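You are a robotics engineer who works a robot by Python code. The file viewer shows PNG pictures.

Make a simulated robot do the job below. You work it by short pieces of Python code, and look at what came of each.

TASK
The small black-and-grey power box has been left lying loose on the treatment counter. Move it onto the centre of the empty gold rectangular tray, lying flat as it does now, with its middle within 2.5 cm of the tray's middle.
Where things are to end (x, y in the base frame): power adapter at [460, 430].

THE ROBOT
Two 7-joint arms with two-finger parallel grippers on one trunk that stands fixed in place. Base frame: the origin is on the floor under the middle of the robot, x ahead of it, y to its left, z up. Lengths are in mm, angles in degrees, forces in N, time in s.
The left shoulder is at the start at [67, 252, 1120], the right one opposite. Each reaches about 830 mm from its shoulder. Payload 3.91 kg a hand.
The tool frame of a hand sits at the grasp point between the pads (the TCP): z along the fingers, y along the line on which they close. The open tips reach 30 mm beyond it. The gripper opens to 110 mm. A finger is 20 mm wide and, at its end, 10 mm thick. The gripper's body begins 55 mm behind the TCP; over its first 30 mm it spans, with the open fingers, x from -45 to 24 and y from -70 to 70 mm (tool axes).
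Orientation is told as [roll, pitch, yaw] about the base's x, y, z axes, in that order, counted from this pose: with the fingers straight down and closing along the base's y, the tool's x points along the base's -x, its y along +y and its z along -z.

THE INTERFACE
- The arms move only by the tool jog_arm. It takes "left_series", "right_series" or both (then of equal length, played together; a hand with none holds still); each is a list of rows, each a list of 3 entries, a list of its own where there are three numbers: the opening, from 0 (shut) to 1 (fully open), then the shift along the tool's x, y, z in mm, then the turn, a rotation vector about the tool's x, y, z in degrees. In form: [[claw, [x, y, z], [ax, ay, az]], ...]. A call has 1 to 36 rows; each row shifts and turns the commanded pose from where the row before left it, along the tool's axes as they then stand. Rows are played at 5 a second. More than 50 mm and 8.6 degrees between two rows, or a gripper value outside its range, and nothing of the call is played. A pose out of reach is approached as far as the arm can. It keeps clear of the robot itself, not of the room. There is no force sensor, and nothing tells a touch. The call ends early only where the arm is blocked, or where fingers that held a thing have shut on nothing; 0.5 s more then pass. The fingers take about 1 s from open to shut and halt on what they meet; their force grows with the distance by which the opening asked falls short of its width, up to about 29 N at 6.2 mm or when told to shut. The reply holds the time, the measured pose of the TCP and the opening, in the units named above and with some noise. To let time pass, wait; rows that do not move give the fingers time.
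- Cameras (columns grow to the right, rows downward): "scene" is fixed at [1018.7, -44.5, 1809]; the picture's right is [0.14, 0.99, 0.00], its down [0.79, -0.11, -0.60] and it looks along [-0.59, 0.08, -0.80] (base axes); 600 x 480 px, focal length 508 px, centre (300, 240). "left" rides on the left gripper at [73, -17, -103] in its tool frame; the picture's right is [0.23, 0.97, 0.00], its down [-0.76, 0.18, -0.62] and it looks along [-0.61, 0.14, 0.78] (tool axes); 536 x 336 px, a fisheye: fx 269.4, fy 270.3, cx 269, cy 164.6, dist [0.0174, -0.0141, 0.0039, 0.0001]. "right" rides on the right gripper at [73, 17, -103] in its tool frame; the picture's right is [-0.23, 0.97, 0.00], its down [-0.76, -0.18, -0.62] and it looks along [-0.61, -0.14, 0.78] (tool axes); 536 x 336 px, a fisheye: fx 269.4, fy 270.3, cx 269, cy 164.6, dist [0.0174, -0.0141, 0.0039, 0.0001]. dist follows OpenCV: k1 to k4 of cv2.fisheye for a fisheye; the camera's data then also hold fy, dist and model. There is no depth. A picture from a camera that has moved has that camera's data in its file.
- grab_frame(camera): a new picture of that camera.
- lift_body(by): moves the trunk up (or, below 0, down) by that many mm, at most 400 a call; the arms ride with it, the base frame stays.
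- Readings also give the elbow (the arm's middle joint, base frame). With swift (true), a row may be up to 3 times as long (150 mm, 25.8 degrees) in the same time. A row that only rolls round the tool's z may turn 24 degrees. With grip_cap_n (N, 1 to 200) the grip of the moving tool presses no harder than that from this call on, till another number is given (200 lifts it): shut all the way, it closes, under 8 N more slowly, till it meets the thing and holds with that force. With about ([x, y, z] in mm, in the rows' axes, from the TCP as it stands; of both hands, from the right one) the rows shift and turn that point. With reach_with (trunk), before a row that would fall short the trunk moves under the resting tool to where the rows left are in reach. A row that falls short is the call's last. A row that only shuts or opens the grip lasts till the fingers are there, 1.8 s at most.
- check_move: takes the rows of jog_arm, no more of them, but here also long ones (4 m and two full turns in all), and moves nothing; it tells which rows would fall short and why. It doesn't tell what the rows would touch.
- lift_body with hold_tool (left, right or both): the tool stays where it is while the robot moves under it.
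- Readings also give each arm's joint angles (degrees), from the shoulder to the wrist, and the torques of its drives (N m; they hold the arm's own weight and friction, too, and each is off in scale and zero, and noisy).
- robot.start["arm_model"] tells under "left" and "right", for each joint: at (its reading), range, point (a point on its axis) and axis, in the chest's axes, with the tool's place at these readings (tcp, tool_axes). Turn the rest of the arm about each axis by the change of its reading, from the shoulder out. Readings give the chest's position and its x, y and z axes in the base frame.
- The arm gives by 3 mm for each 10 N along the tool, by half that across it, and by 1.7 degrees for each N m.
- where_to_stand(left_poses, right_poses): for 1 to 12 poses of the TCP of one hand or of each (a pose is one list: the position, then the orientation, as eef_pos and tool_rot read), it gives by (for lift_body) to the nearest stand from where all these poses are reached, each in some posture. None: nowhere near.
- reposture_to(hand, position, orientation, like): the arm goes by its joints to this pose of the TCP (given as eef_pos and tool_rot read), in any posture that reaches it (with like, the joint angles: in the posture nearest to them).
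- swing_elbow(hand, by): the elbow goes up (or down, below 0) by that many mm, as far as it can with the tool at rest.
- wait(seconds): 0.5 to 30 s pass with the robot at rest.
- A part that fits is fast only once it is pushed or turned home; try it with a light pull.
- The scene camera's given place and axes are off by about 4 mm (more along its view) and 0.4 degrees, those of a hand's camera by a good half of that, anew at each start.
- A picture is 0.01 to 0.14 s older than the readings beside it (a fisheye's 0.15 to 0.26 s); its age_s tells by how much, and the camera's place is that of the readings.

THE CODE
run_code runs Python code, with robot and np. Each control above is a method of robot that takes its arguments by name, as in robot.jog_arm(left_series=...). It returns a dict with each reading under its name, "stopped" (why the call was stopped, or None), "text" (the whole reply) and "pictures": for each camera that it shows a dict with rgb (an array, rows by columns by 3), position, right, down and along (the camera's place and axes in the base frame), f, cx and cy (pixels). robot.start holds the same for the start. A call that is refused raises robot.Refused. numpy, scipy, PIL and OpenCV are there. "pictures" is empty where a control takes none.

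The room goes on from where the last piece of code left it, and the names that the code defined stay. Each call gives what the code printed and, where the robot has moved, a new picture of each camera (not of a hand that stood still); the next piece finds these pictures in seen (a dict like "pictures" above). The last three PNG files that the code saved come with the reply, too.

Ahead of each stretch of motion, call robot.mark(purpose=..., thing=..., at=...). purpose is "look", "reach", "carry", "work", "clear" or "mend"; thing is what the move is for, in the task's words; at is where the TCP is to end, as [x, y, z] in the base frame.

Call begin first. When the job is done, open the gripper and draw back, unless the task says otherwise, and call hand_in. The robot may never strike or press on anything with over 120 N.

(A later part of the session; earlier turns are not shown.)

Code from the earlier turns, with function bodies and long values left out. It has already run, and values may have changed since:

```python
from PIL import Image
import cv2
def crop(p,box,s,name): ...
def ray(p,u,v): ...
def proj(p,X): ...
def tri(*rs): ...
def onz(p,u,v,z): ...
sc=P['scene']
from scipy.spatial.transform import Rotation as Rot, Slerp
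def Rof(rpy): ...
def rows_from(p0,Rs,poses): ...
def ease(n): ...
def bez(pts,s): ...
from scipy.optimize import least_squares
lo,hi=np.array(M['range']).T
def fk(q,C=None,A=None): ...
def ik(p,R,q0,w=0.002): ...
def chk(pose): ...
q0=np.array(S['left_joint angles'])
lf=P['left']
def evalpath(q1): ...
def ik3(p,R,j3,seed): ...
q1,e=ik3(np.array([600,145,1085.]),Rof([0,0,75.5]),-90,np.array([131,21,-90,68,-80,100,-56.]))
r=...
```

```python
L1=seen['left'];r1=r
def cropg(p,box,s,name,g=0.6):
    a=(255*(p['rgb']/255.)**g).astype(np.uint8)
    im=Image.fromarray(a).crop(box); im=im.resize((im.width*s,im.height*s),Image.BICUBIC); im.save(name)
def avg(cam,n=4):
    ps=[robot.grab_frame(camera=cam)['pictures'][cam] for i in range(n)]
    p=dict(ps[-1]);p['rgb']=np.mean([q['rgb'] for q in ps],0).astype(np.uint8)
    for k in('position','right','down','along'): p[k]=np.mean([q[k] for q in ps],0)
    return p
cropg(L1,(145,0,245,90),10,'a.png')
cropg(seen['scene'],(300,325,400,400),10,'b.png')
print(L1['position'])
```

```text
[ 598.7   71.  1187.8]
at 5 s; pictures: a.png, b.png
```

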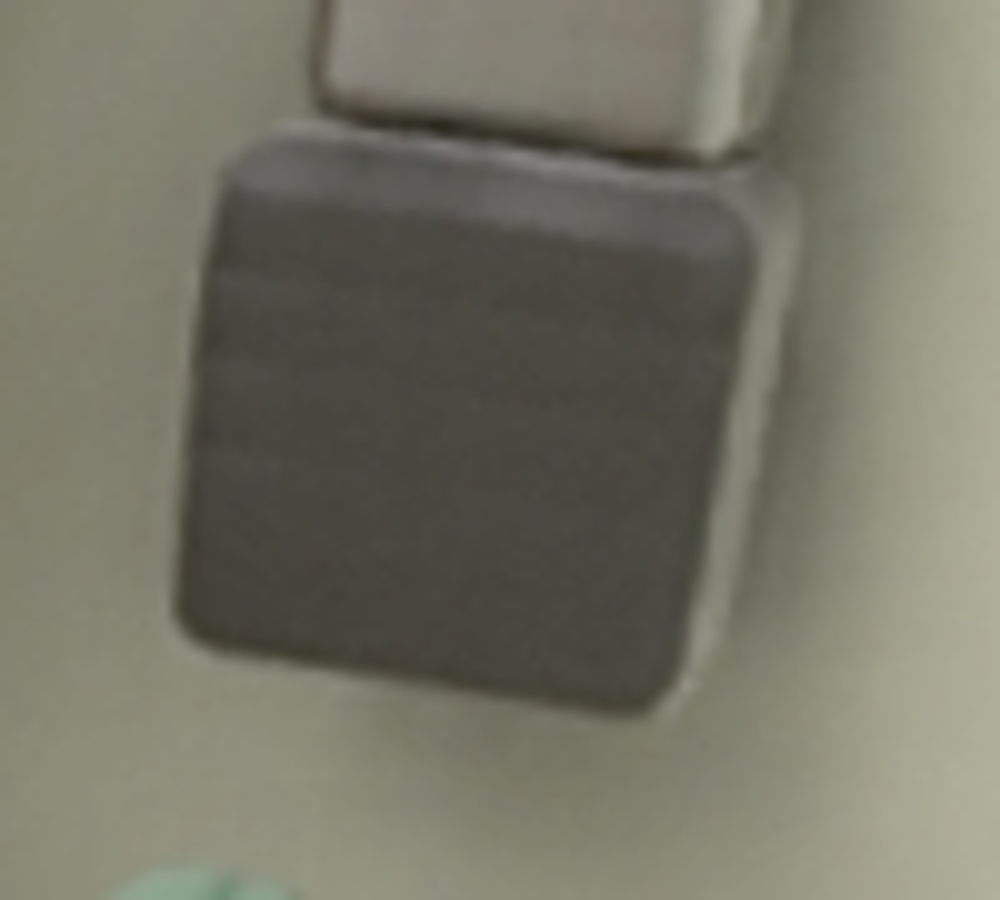

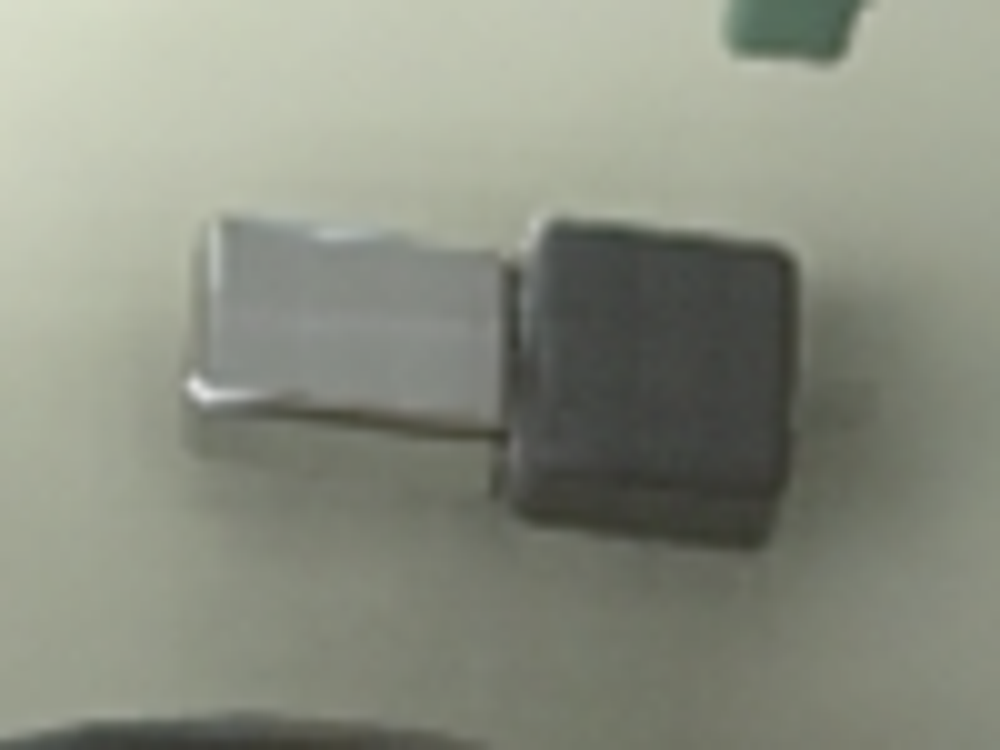

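```python
prs=[((515,470),(225,135)),((535,215),(765,195)),((803,245),(675,725)),((785,497),(165,640)),((508,255),(715,155)),((500,420),(322,100))]
for a,b in prs:
    print(tri(ray(sc,300+a[0]/10,325+a[1]/10),ray(L1,145+b[0]/10,b[1]/10)),onz(L1,145+b[0]/10,b[1]/10,955))
for z in (915,920,925,930): print(z,onz(L1,145+80.3,21.5,z),onz(L1,145+72.5,64.5,z),onz(sc,377,380,z),onz(sc,351.5,377.3,z))
# check the scene camera on the finger tip
Rn=Rof(r1['left_tool_rot']);pn=np.array(r1['left_eef_pos'])
for x in(-10,10):
    for y in (-55,-65): print((proj(sc,pn+Rn@[x,y,30])-[300,325])*10)
```

```text
(array([684.7,  90.8, 956.8]), [2.0, 2.0]) [685.1  89.  955. ]
(array([638.3, 102.6, 957.9]), [3.0, 3.0]) [638.5 100.  955. ]
(array([650.6, 150.1, 956. ]), [2.7, 2.7]) [651.1 147.6 955. ]
(array([697.1, 136. , 958.4]), [2.1, 2.1]) [698.5 134.7 955. ]
(array([643.1,  98.3, 952.8]), [1.9, 1.9]) [642.4  96.1 955. ]
(array([675.5,  89.4, 957.5]), [2.4, 2.4]) [675.9  87.2 955. ]
915 [641.7 107.3 915. ] [653.7 152.2 915. ] [689.8 142.5 915. ] [678.4  97.5 915. ]
920 [640.9 106.6 920. ] [652.7 150.7 920. ] [691.6 141.5 920. ] [680.3  96.7 920. ]
925 [640.1 106.  925. ] [651.7 149.3 925. ] [693.5 140.4 925. ] [682.2  95.9 925. ]
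930 [639.3 105.3 930. ] [650.7 147.8 930. ] [695.3 139.4 930. ] [684.1  95.1 930. ]
[812.79699913  26.61534797]
[811.52408431  81.81162047]
[690.65086481  13.52955827]
[688.50687224  68.54756424]
at 5 s; pictures: none, as the robot has not moved
```

```python
G=np.array([666,110,959.])
poses=[(1-0.27*min(1,s*1.5),bez([pn,[666,110,1065],[666,110,1030],G],s),Rof([0.2*(1-s),0.4*(1-s),75.5-0.5*s])) for s in ease(10)]
for g,p,_ in poses: print(round(g,2),p.round())
rest=[(0.4,[666,110,1020],Rof([0,0,75])),(0.4,[456,450,1020],Rof([0,0,100])),(0.4,[456,450,961],Rof([0,0,100])),(0.4,[456,450,1080],Rof([0,0,100]))]
c=robot.check_move(left_series=rows_from(pn,Rn,poses+rest));print(c['text'])
if 'short' not in c['text'] or 'would fall short' not in c['text']:
    robot.mark(purpose="reach",thing="small black-and-grey power box",at=G.tolist())
    r=robot.jog_arm(left_series=rows_from(pn,Rn,poses));print(r['text'])
```

```text
0.99 [ 604.  142. 1084.]
0.96 [ 617.  136. 1079.]
0.92 [ 633.  127. 1071.]
0.86 [ 647.  120. 1058.]
0.8 [ 658.  114. 1041.]
0.73 [ 663.  111. 1021.]
0.73 [665. 110. 999.]
0.73 [666. 110. 978.]
0.73 [666. 110. 964.]
0.73 [666. 110. 959.]
every row is in reach
t: 7.6
left_eef_pos: [666.6, 111.4, 958.1]
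left_tool_rot: [0.0, -0.6, 75.0]
left_width: 81.3
left_joint angles: [122.3, 7.4, -93.2, 43.3, -85.9, 91.2, -69.2]
left_joint torques: [21.12, 0.86, 5.52, -0.61, 0.06, -0.15, 0.1]
left_elbow: [400.1, 265.8, 1137.7]
right_eef_pos: [422.8, -366.4, 1148.1]
right_tool_rot: [0.0, 0.0, -0.1]
right_width: 110.0
right_joint angles: [15.3, 129.8, 27.0, 106.1, 129.7, -87.8, 29.5]
right_joint torques: [10.27, 9.34, 5.94, -4.77, 0.03, 0.02, 0.05]
right_elbow: [145.0, -499.0, 1331.3]
left joints allow a turn about the tool's z of: [100.0, -240.0]
trunk travel left (down, up): [-384.0, 130.0]
chest position: [49.1, 0.0, 1128.4]
chest axes: [[0.8804, 0.0, -0.4742], [0.0, 1.0, 0.0], [0.4742, 0.0, 0.8804]]
at 8 s; pictures: scene, left
```

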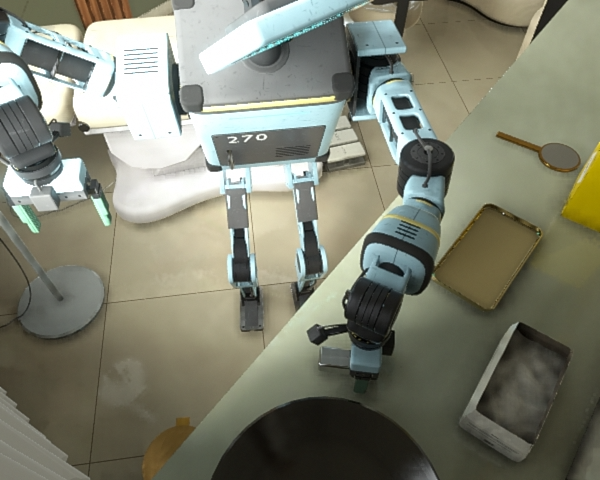

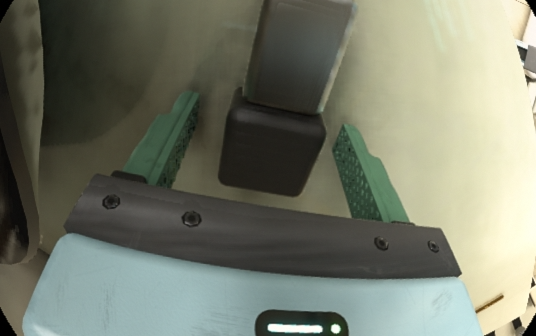

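```python
L2=seen['left'];r2=r
cropg(L2,(160,60,400,220),5,'a.png')
R2=Rof(r2['left_tool_rot']);p2=np.array(r2['left_eef_pos'])
for b,c in [((675,725),(299,198)),((165,640),(217,184)),((715,155),(321,113)),((322,100),(244,100))]:
    X,e=tri(ray(L1,145+b[0]/10,b[1]/10),ray(L2,*c));print(X,e,(R2.T@(X-p2)).round(1))
```

```text
[651.3 148.3 952.1] [0.5, 0.5] [-31.6  24.3   6.3]
[697.6 134.7 953.8] [1.3, 1.3] [-30.5 -23.9   4.6]
[642.8  96.  948.3] [1.2, 1.2] [21.1 19.   9.6]
[677.8  87.5 948.6] [0.3, 0.3] [ 20.3 -17.    9.3]
at 8 s; pictures: a.png
```

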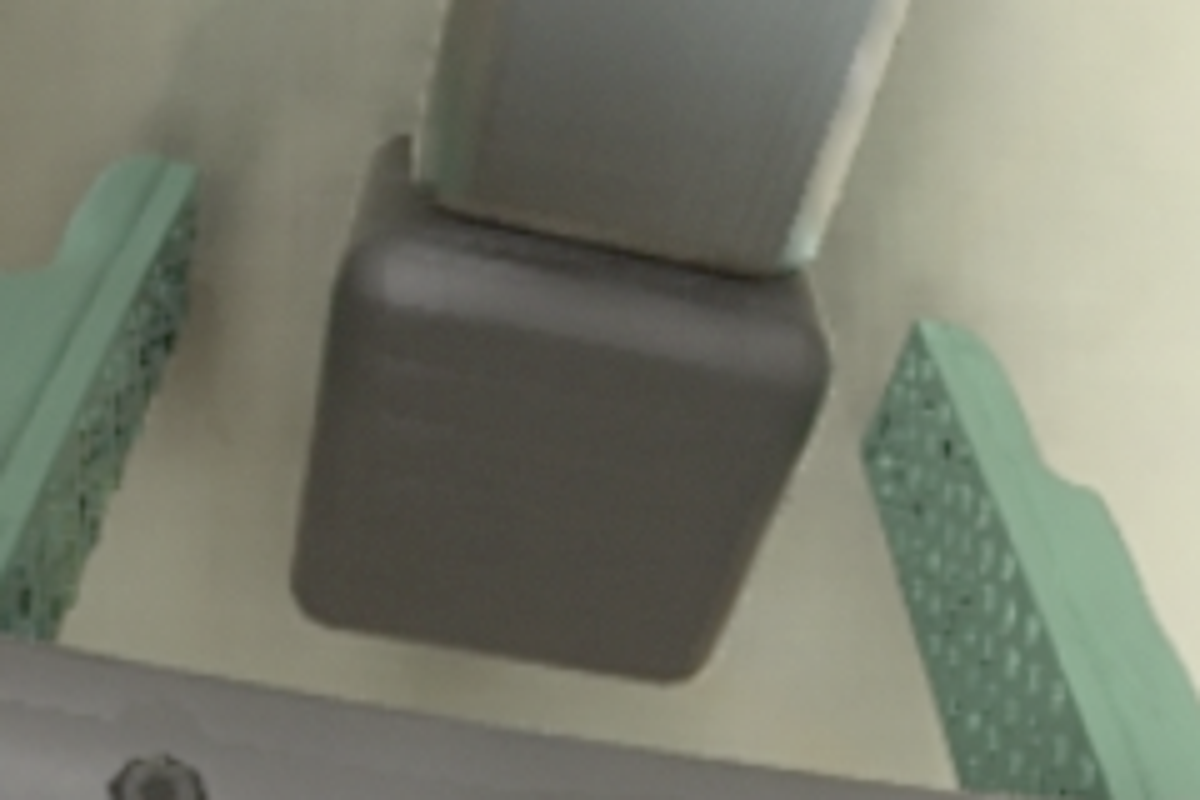

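```python
r=robot.jog_arm(left_series=[[0,[0,0,0],[0,0,0]]]);print(r['left_width'],r['left_eef_pos'],r['left_tool_rot'],r['stopped'])
r3=r;L3=r['pictures'].get('left')
if 43<r['left_width']<52 and not r['stopped']:
    H=np.array([456.3,451.2,1000.])
    poses=[]
    for s in ease(18):
        u=np.clip((s-0.1)/0.8,0,1)
        poses.append((0,bez([G,[666,110,1060],[560,250,1050],[456.3,451.2,1065],H],s),Rof([0,0,75+25*u*u*(3-2*u)])))
    rows=rows_from(G,Rof([0,0,75]),poses)
    print([p.round().tolist() for _,p,_ in poses],max(np.linalg.norm(x[1]) for x in rows))
    c=robot.check_move(left_series=rows);print(c['text'])
    if 'every row is in reach' in c['text']:
        robot.mark(purpose="carry",thing="small black-and-grey power box",at=[456.3,451.2,961])
        r=robot.jog_arm(left_series=rows);print(r['text'])
```

```text
49.3 [666.7, 111.5, 958.4] [-0.1, -0.6, 75.0] None
[[666.0, 110.0, 962.0], [665.0, 111.0, 971.0], [663.0, 114.0, 983.0], [658.0, 121.0, 998.0], [648.0, 135.0, 1013.0], [633.0, 157.0, 1026.0], [613.0, 188.0, 1036.0], [588.0, 226.0, 1044.0], [561.0, 269.0, 1047.0], [534.0, 314.0, 1048.0], [509.0, 356.0, 1046.0], [489.0, 391.0, 1041.0], [474.0, 418.0, 1033.0], [464.0, 436.0, 1024.0], [459.0, 446.0, 1015.0], [457.0, 450.0, 1007.0], [456.0, 451.0, 1002.0], [456.0, 451.0, 1000.0]] 52.20655386699356
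every row is in reach
Traceback (most recent call last):
  File "code17", line 15, in <module>
    r=robot.jog_arm(left_series=rows);print(r['text'])
Refused: row 9 steps farther than a row can; nothing moved
at 9 s; pictures: scene, left
```

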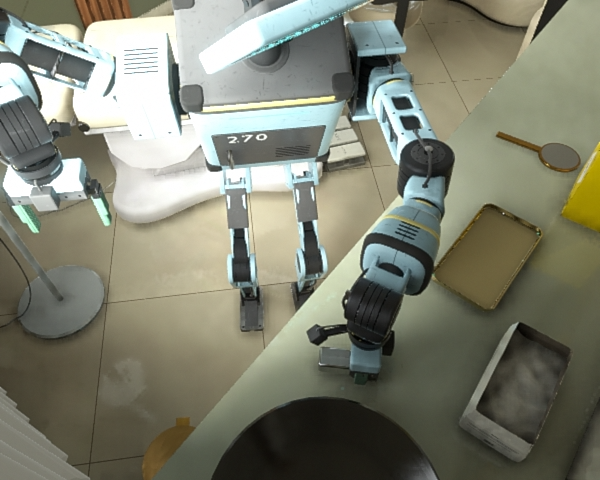

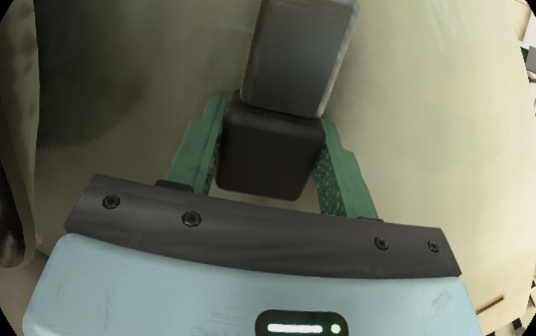

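```python
L3=seen['left']
poses=[]
for s in ease(21):
    u=np.clip((s-0.1)/0.8,0,1)
    poses.append((0,bez([G,[666,110,1060],[560,250,1050],[456.3,451.2,1065],H],s),Rof([0,0,75+25*u*u*(3-2*u)])))
rows=rows_from(G,Rof([0,0,75]),poses)
robot.mark(purpose="carry",thing="small black-and-grey power box",at=[456.3,451.2,961])
r=robot.jog_arm(left_series=rows);print(r['text'])
```

```text
t: 13.4
left_eef_pos: [457.6, 452.2, 1000.3]
left_tool_rot: [-0.2, -0.1, 99.8]
left_width: 49.3
left_joint angles: [129.0, 76.0, -90.2, 103.6, -85.3, 99.1, -52.3]
left_joint torques: [10.68, -2.16, 8.96, -0.55, 0.06, -0.16, 0.08]
left_elbow: [176.5, 567.6, 1140.5]
right_eef_pos: [422.9, -366.4, 1148.1]
right_tool_rot: [0.0, 0.0, -0.1]
right_width: 110.0
right_joint angles: [15.4, 129.8, 27.1, 106.0, 129.7, -87.9, 29.5]
right_joint torques: [10.75, 9.47, 6.23, -4.66, -0.02, 0.03, 0.06]
right_elbow: [144.0, -497.9, 1328.9]
left joints allow a turn about the tool's z of: [120.0, -220.0]
trunk travel left (down, up): [-384.0, 130.0]
chest position: [51.0, -1.5, 1128.3]
chest axes: [[0.88, 0.0, -0.4749], [0.0, 1.0, -0.0001], [0.4749, 0.0001, 0.88]]
at 13 s; pictures: scene, left
```

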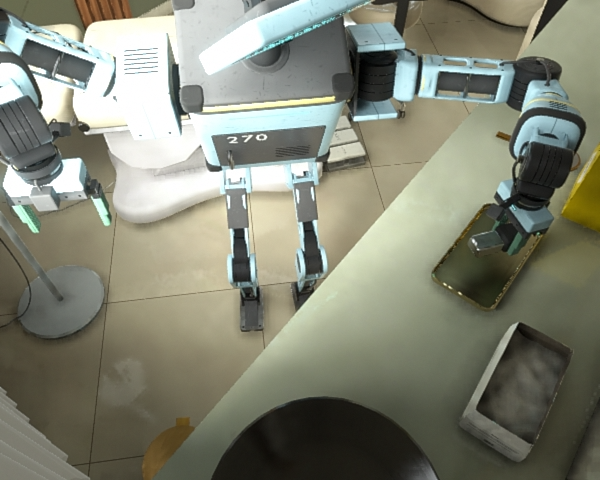

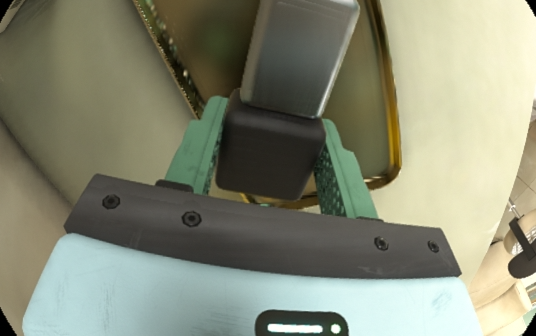

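```python
L4=seen['left'];r4=r
cropg(L4,(120,0,420,230),4,'a.png',0.7)
cropg(seen['scene'],(420,190,560,320),7,'b.png',0.7)
n=np.array([0.73,0.683]);a_=np.array([-0.683,0.73])
print(tri(ray(lf,380,84.4),ray(L4,398,178)))
for z in (930,935):
    print(z,[(round((onz(L4,u,v,z)[:2]-[460,430])@n,1),round((onz(L4,u,v,z)[:2]-[460,430])@a_,1)) for u,v in [(131,0),(194,118),(381,0),(397,90),(402,160),(370,190),(300,208)]])
R4=Rof(r4['left_tool_rot']);p4=np.array(r4['left_eef_pos'])
for q in [(-31,25),(-31,-25),(74,18),(74,-18),(-10,-47),(10,47),(21.5,0)]:
    X=p4+R4@[*q,30];print(q,X.round(1),round((X[:2]-[460,430])@n,1))
```

```text
(array([325. , 472.2, 937.1]), [1.9, 1.9])
930 [(np.float64(72.3), np.float64(-80.5)), (np.float64(72.5), np.float64(16.6)), (np.float64(-76.3), np.float64(-22.4)), (np.float64(-76.4), np.float64(44.0)), (np.float64(-75.9), np.float64(112.1)), (np.float64(-42.9), np.float64(137.8)), (np.float64(25.6), np.float64(137.0))]
935 [(np.float64(69.8), np.float64(-79.7)), (np.float64(70.0), np.float64(14.7)), (np.float64(-74.4), np.float64(-23.2)), (np.float64(-74.6), np.float64(41.2)), (np.float64(-74.1), np.float64(107.4)), (np.float64(-42.0), np.float64(132.3)), (np.float64(24.6), np.float64(131.5))]
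(-31, 25) [427.8 478.6 970.3] 9.6
(-31, -25) [477.1 487.1 970.4] 51.4
(74, 18) [452.6 376.3 970.1] -42.1
(74, -18) [488.  382.4 970.2] -12.0
(-10, -47) [502.3 470.1 970.5] 58.3
(10, 47) [413.1 434.4 970.1] -31.2
(21.5, 0) [461.4 431.1 970.3] 1.7
at 13 s; pictures: a.png, b.png
```

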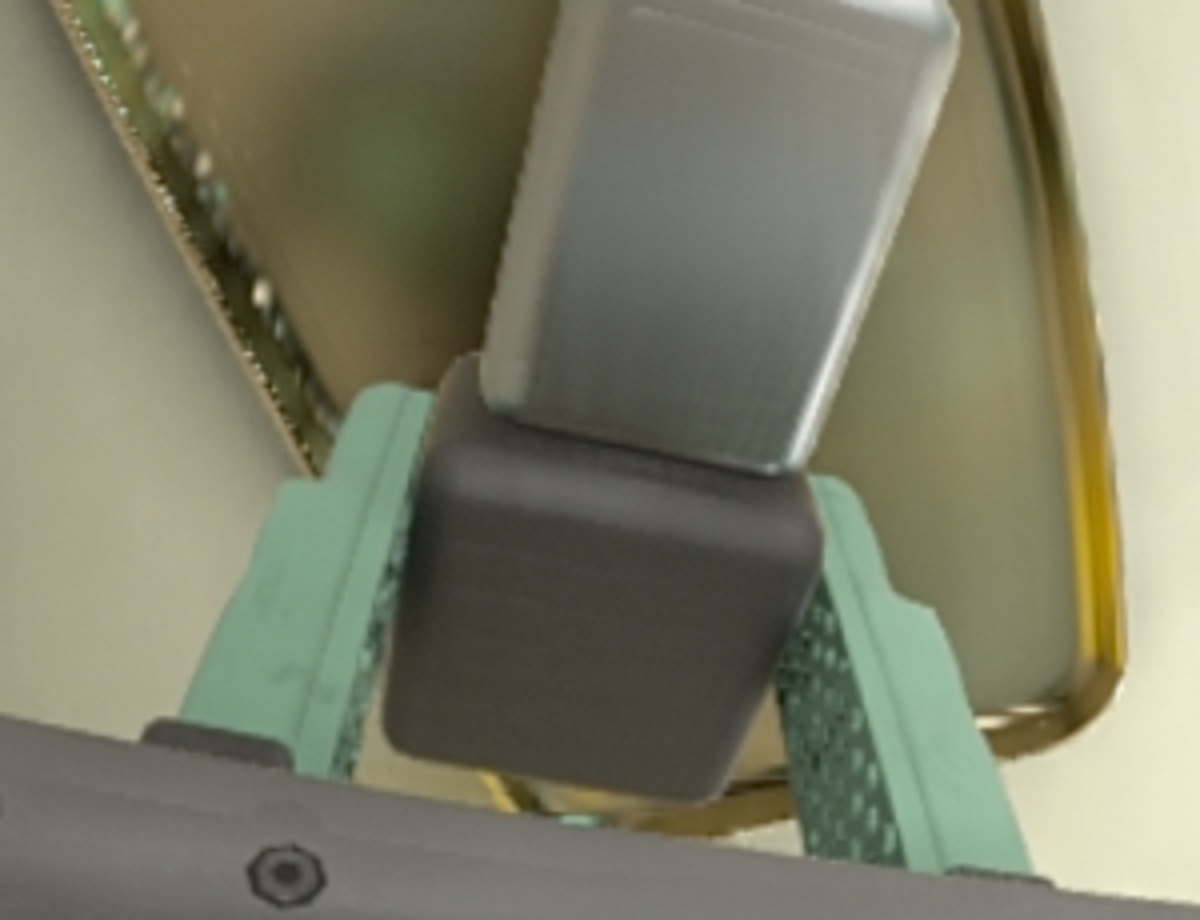

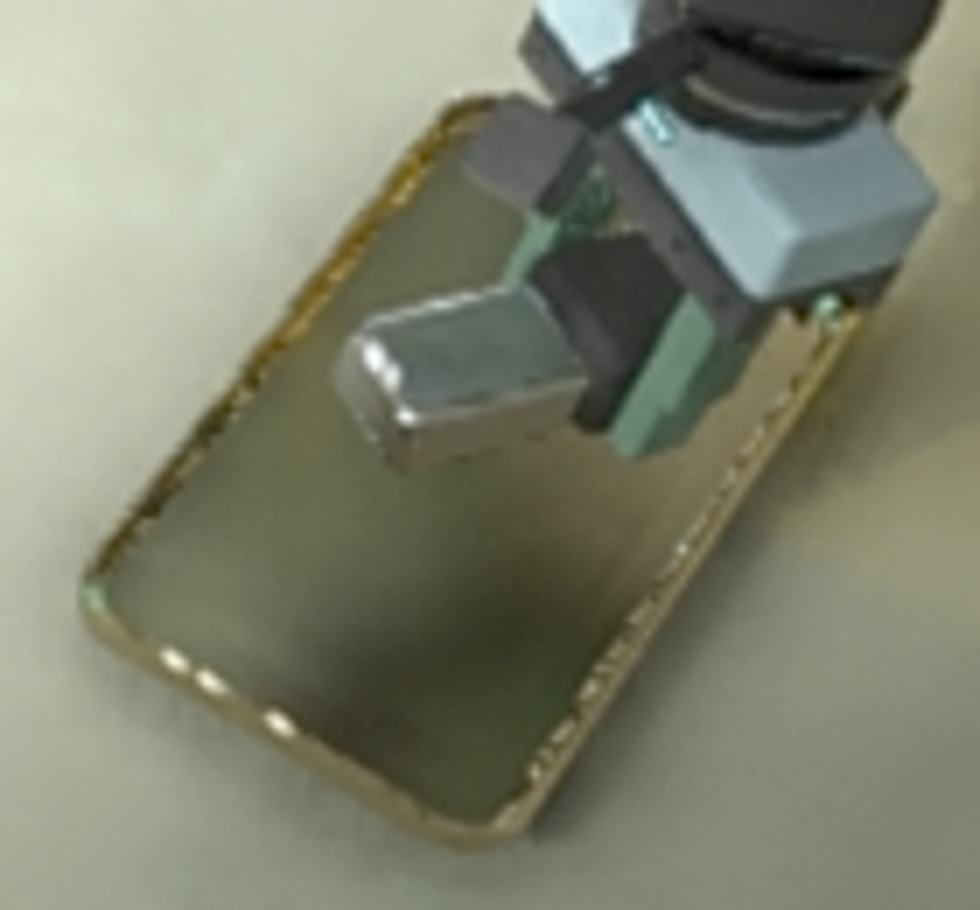

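```python
D=H+[-3.3,-3.0,-39.8]
RH=Rof([0,0,100])
poses=[(0,bez([H,[D[0],D[1],975],D],s),RH) for s in ease(6)]
robot.mark(purpose="carry",thing="small black-and-grey power box",at=D.tolist())
r=robot.jog_arm(left_series=rows_from(H,RH,poses));print(r['text'])
```

```text
t: 15.0
left_eef_pos: [454.7, 449.6, 962.8]
left_tool_rot: [-0.2, -0.3, 99.7]
left_width: 49.3
left_joint angles: [126.0, 77.1, -93.6, 105.8, -87.6, 93.4, -51.5]
left_joint torques: [9.91, -1.66, 7.82, -0.82, 0.19, -0.13, 0.09]
left_elbow: [169.9, 570.5, 1131.3]
right_eef_pos: [422.7, -366.7, 1148.0]
right_tool_rot: [0.0, 0.0, -0.1]
right_width: 110.0
right_joint angles: [15.1, 129.7, 26.9, 106.2, 129.5, -87.6, 29.5]
right_joint torques: [10.79, 9.04, 5.95, -4.65, -0.07, 0.03, 0.02]
right_elbow: [141.6, -499.9, 1333.1]
left joints allow a turn about the tool's z of: [120.0, -220.0]
trunk travel left (down, up): [-384.0, 130.0]
chest position: [48.8, -0.0, 1130.7]
chest axes: [[0.8816, 0.0001, -0.472], [0.0, 1.0, 0.0002], [0.472, -0.0002, 0.8816]]
at 15 s; pictures: scene, left
```

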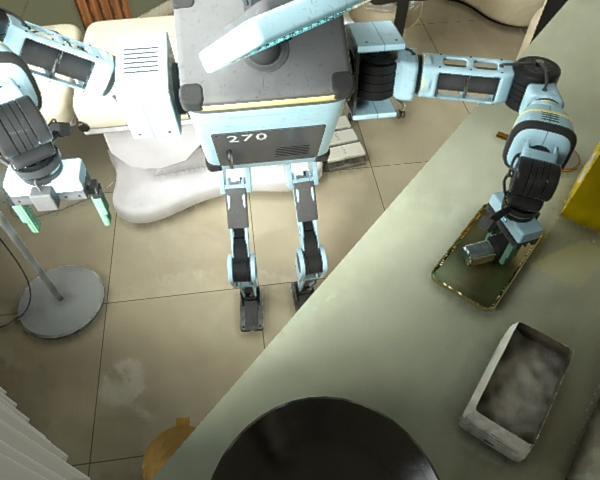

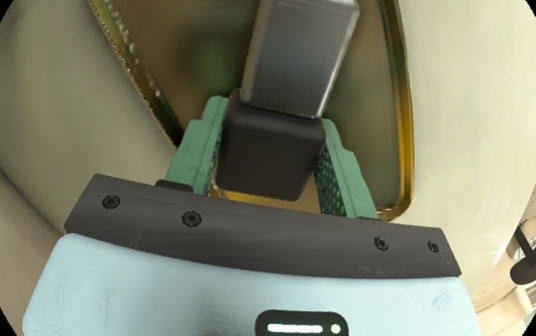

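```python
L5=seen['left'];r5=r
cropg(L5,(80,0,420,230),4,'a.png',0.6)
s5=avg('scene',4)
cropg(s5,(450,220,540,290),12,'b.png',0.7)
g=robot.grab_frame(camera='left');print(g['text'])
def gray(p): return cv2.cvtColor(p['rgb'],cv2.COLOR_RGB2GRAY).astype(np.float32)
w=np.hstack([p['rgb'][0:210,200:370] for p in (L3,L4,L5)])
Image.fromarray((255*(w/255.)**0.6).astype(np.uint8)).resize((510*3,630),Image.BICUBIC).save('c.png')
```

```text
taken
at 15 s; pictures: a.png, b.png, c.png
```

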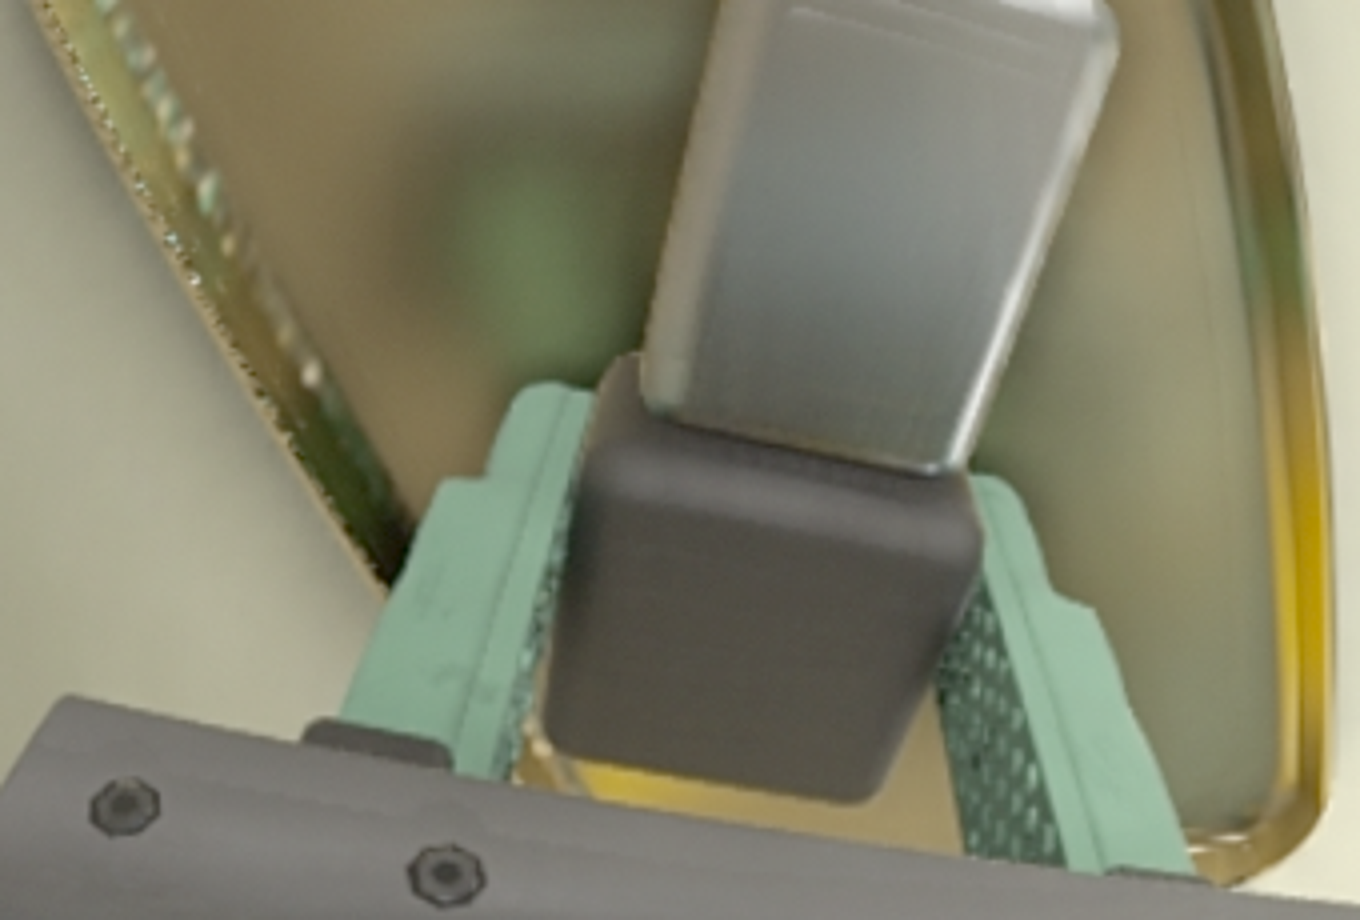

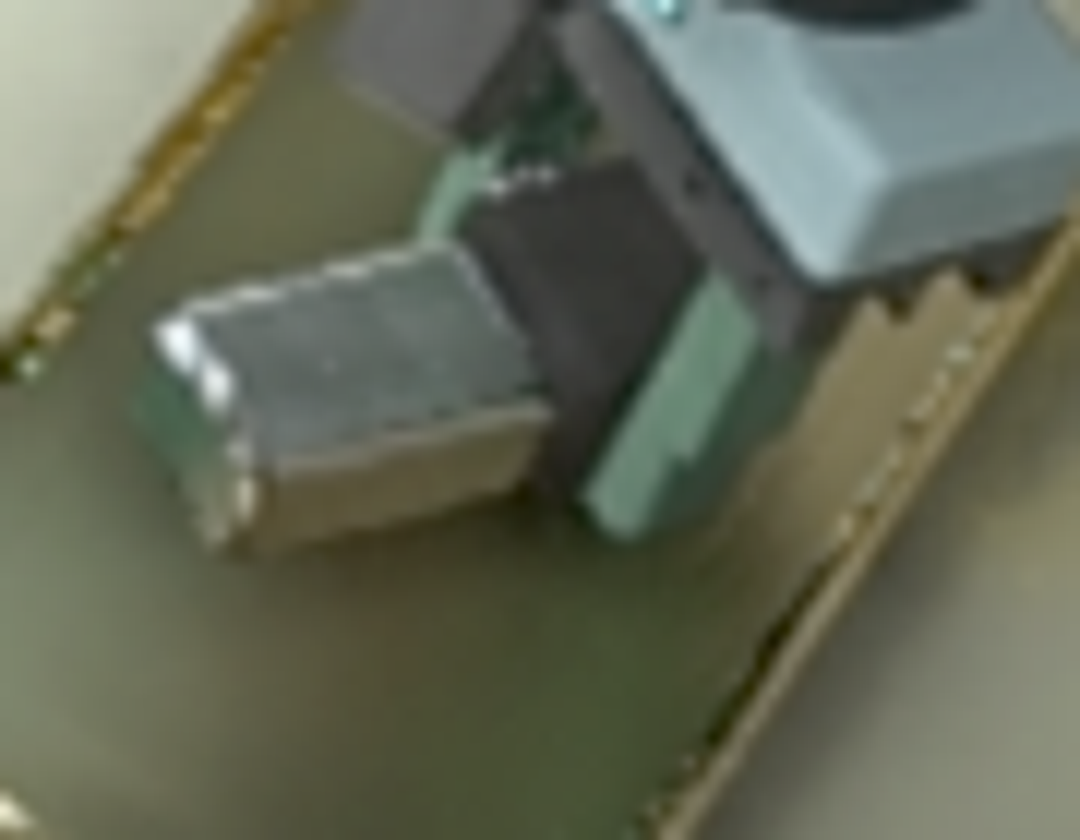

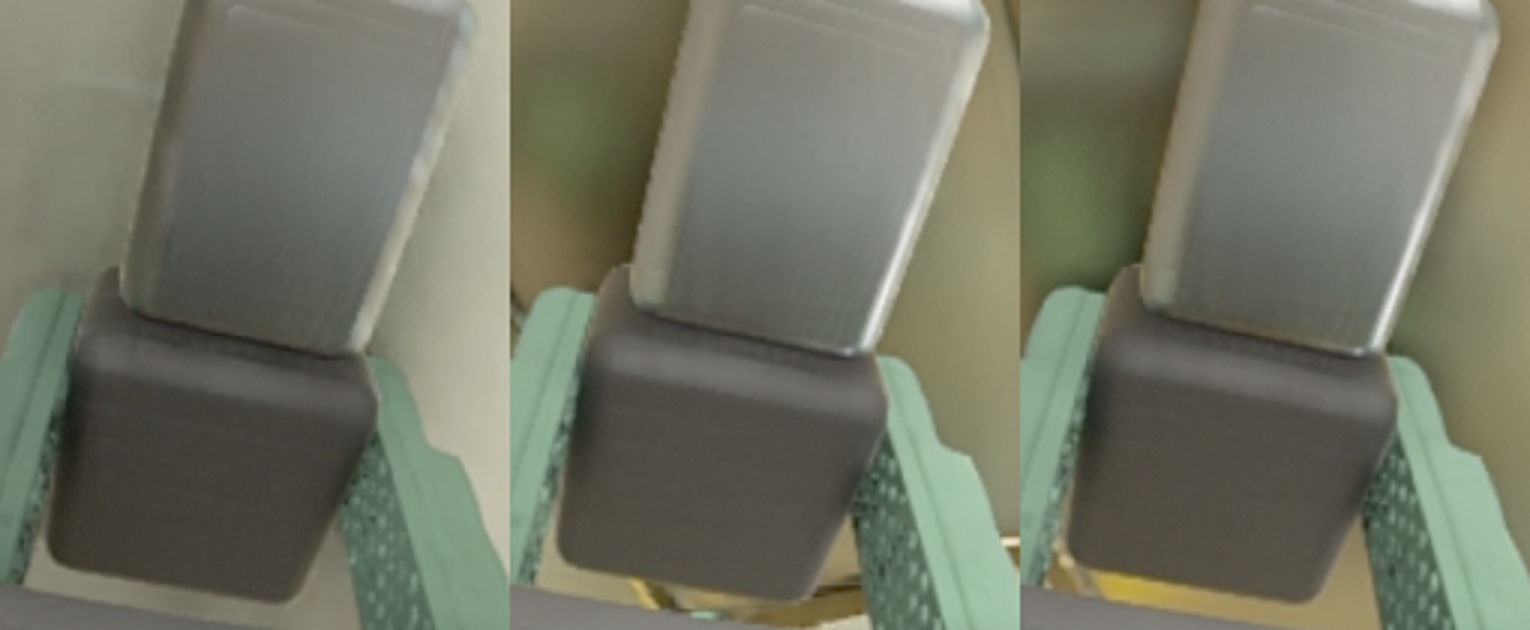

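```python
r=robot.jog_arm(left_series=[[0,[0,0,2],[0,0,0]]]);print(r['left_eef_pos'],r['left_joint torques'],r['stopped'])
D2=D+[0,0,-2];E=np.array([425,440,1100.])
poses=[(0.66,D2,RH)]+[(0.66+0.34*np.clip((s-0.3)/0.5,0,1),bez([D2,D2+[0,0,70],D2+[0,0,120],E],s),RH) for s in ease(9)]
rows=rows_from(D2,RH,poses)
c=robot.check_move(left_series=rows);print(c['text'])
if 'every row is in reach' in c['text'] and not r['stopped']:
    robot.mark(purpose="clear",thing="small black-and-grey power box",at=E.tolist())
    r=robot.jog_arm(left_series=rows);print(r['text'])
```

```text
[454.7, 449.5, 962.7] [7.95, -1.68, 6.72, -0.49, 0.22, -0.29, 0.09] None
every row is in reach
t: 18.2
left_eef_pos: [424.1, 440.5, 1103.3]
left_tool_rot: [-0.4, -0.3, 99.7]
left_width: 110.0
left_joint angles: [140.3, 75.1, -85.8, 105.0, -77.7, 112.9, -47.7]
left_joint torques: [10.03, -5.0, 7.9, -1.15, 0.13, -0.03, 0.09]
left_elbow: [171.6, 565.9, 1165.9]
right_eef_pos: [422.8, -366.4, 1148.2]
right_tool_rot: [0.0, 0.0, -0.1]
right_width: 110.0
right_joint angles: [15.1, 129.7, 26.9, 106.2, 129.5, -87.6, 29.5]
right_joint torques: [11.31, 8.87, 6.22, -4.65, -0.03, 0.0, 0.04]
right_elbow: [141.6, -499.9, 1333.1]
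left joints allow a turn about the tool's z of: [120.0, -220.0]
trunk travel left (down, up): [-384.0, 130.0]
chest position: [48.8, 0.2, 1130.6]
chest axes: [[0.8815, 0.0, -0.4722], [0.0, 1.0, 0.0], [0.4722, 0.0, 0.8815]]
at 18 s; pictures: scene, left
```

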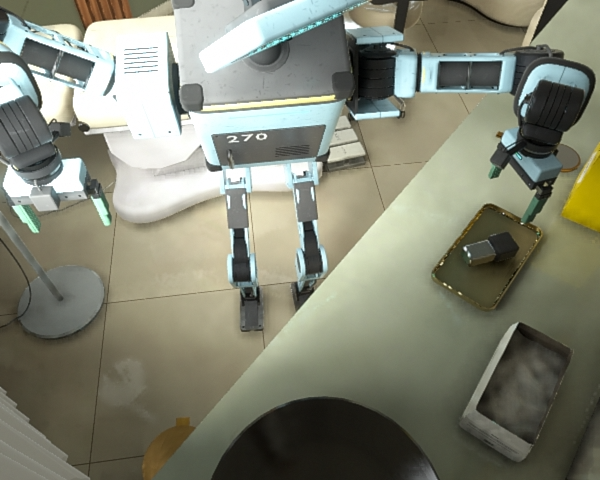

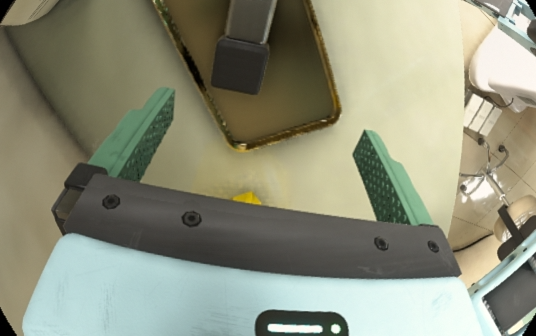

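```python
L6=seen['left'];s6=avg('scene',3)
A=[onz(L6,u,v,957) for u,v in [(210,87),(261,96),(217,37),(270,45)]];print(A)
e=(A[0]+A[1])/2;d=(A[2]+A[3])/2-e;d/=np.linalg.norm(d);print('centre',e+52*d)
cropg(s6,(420,190,560,320),7,'a.png',0.7)
Image.fromarray(np.clip(np.abs(s6['rgb'].astype(int)-sc['rgb'])*3,0,255).astype(np.uint8)).save('b.png')
```

```text
[array([469.5, 487.8, 957. ]), array([418.4, 477.9, 957. ]), array([478.9, 436.9, 957. ]), array([430.6, 426.2, 957. ])]
centre [454.66254501 431.96541118 957.        ]
at 18 s; pictures: a.png, b.png
```

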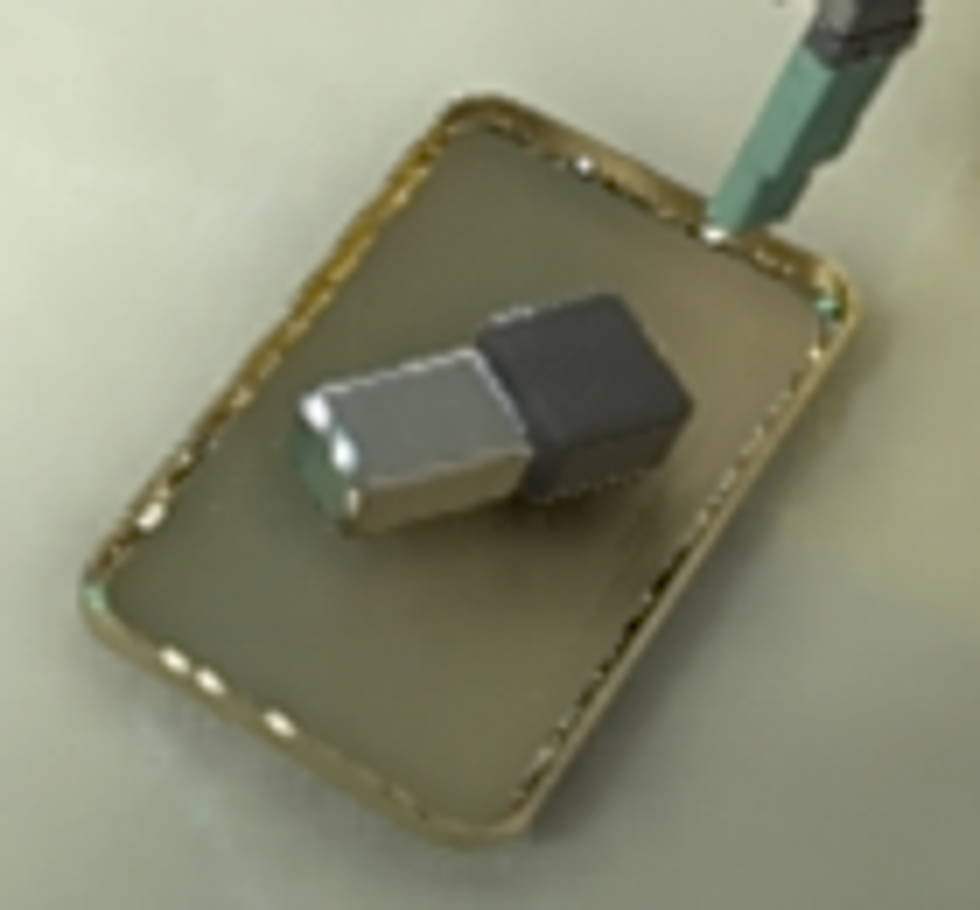

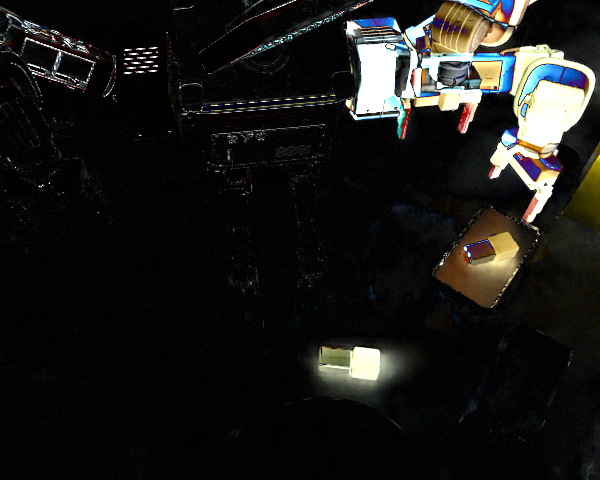

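Request:
hand_in()

```text
Handed in.
```

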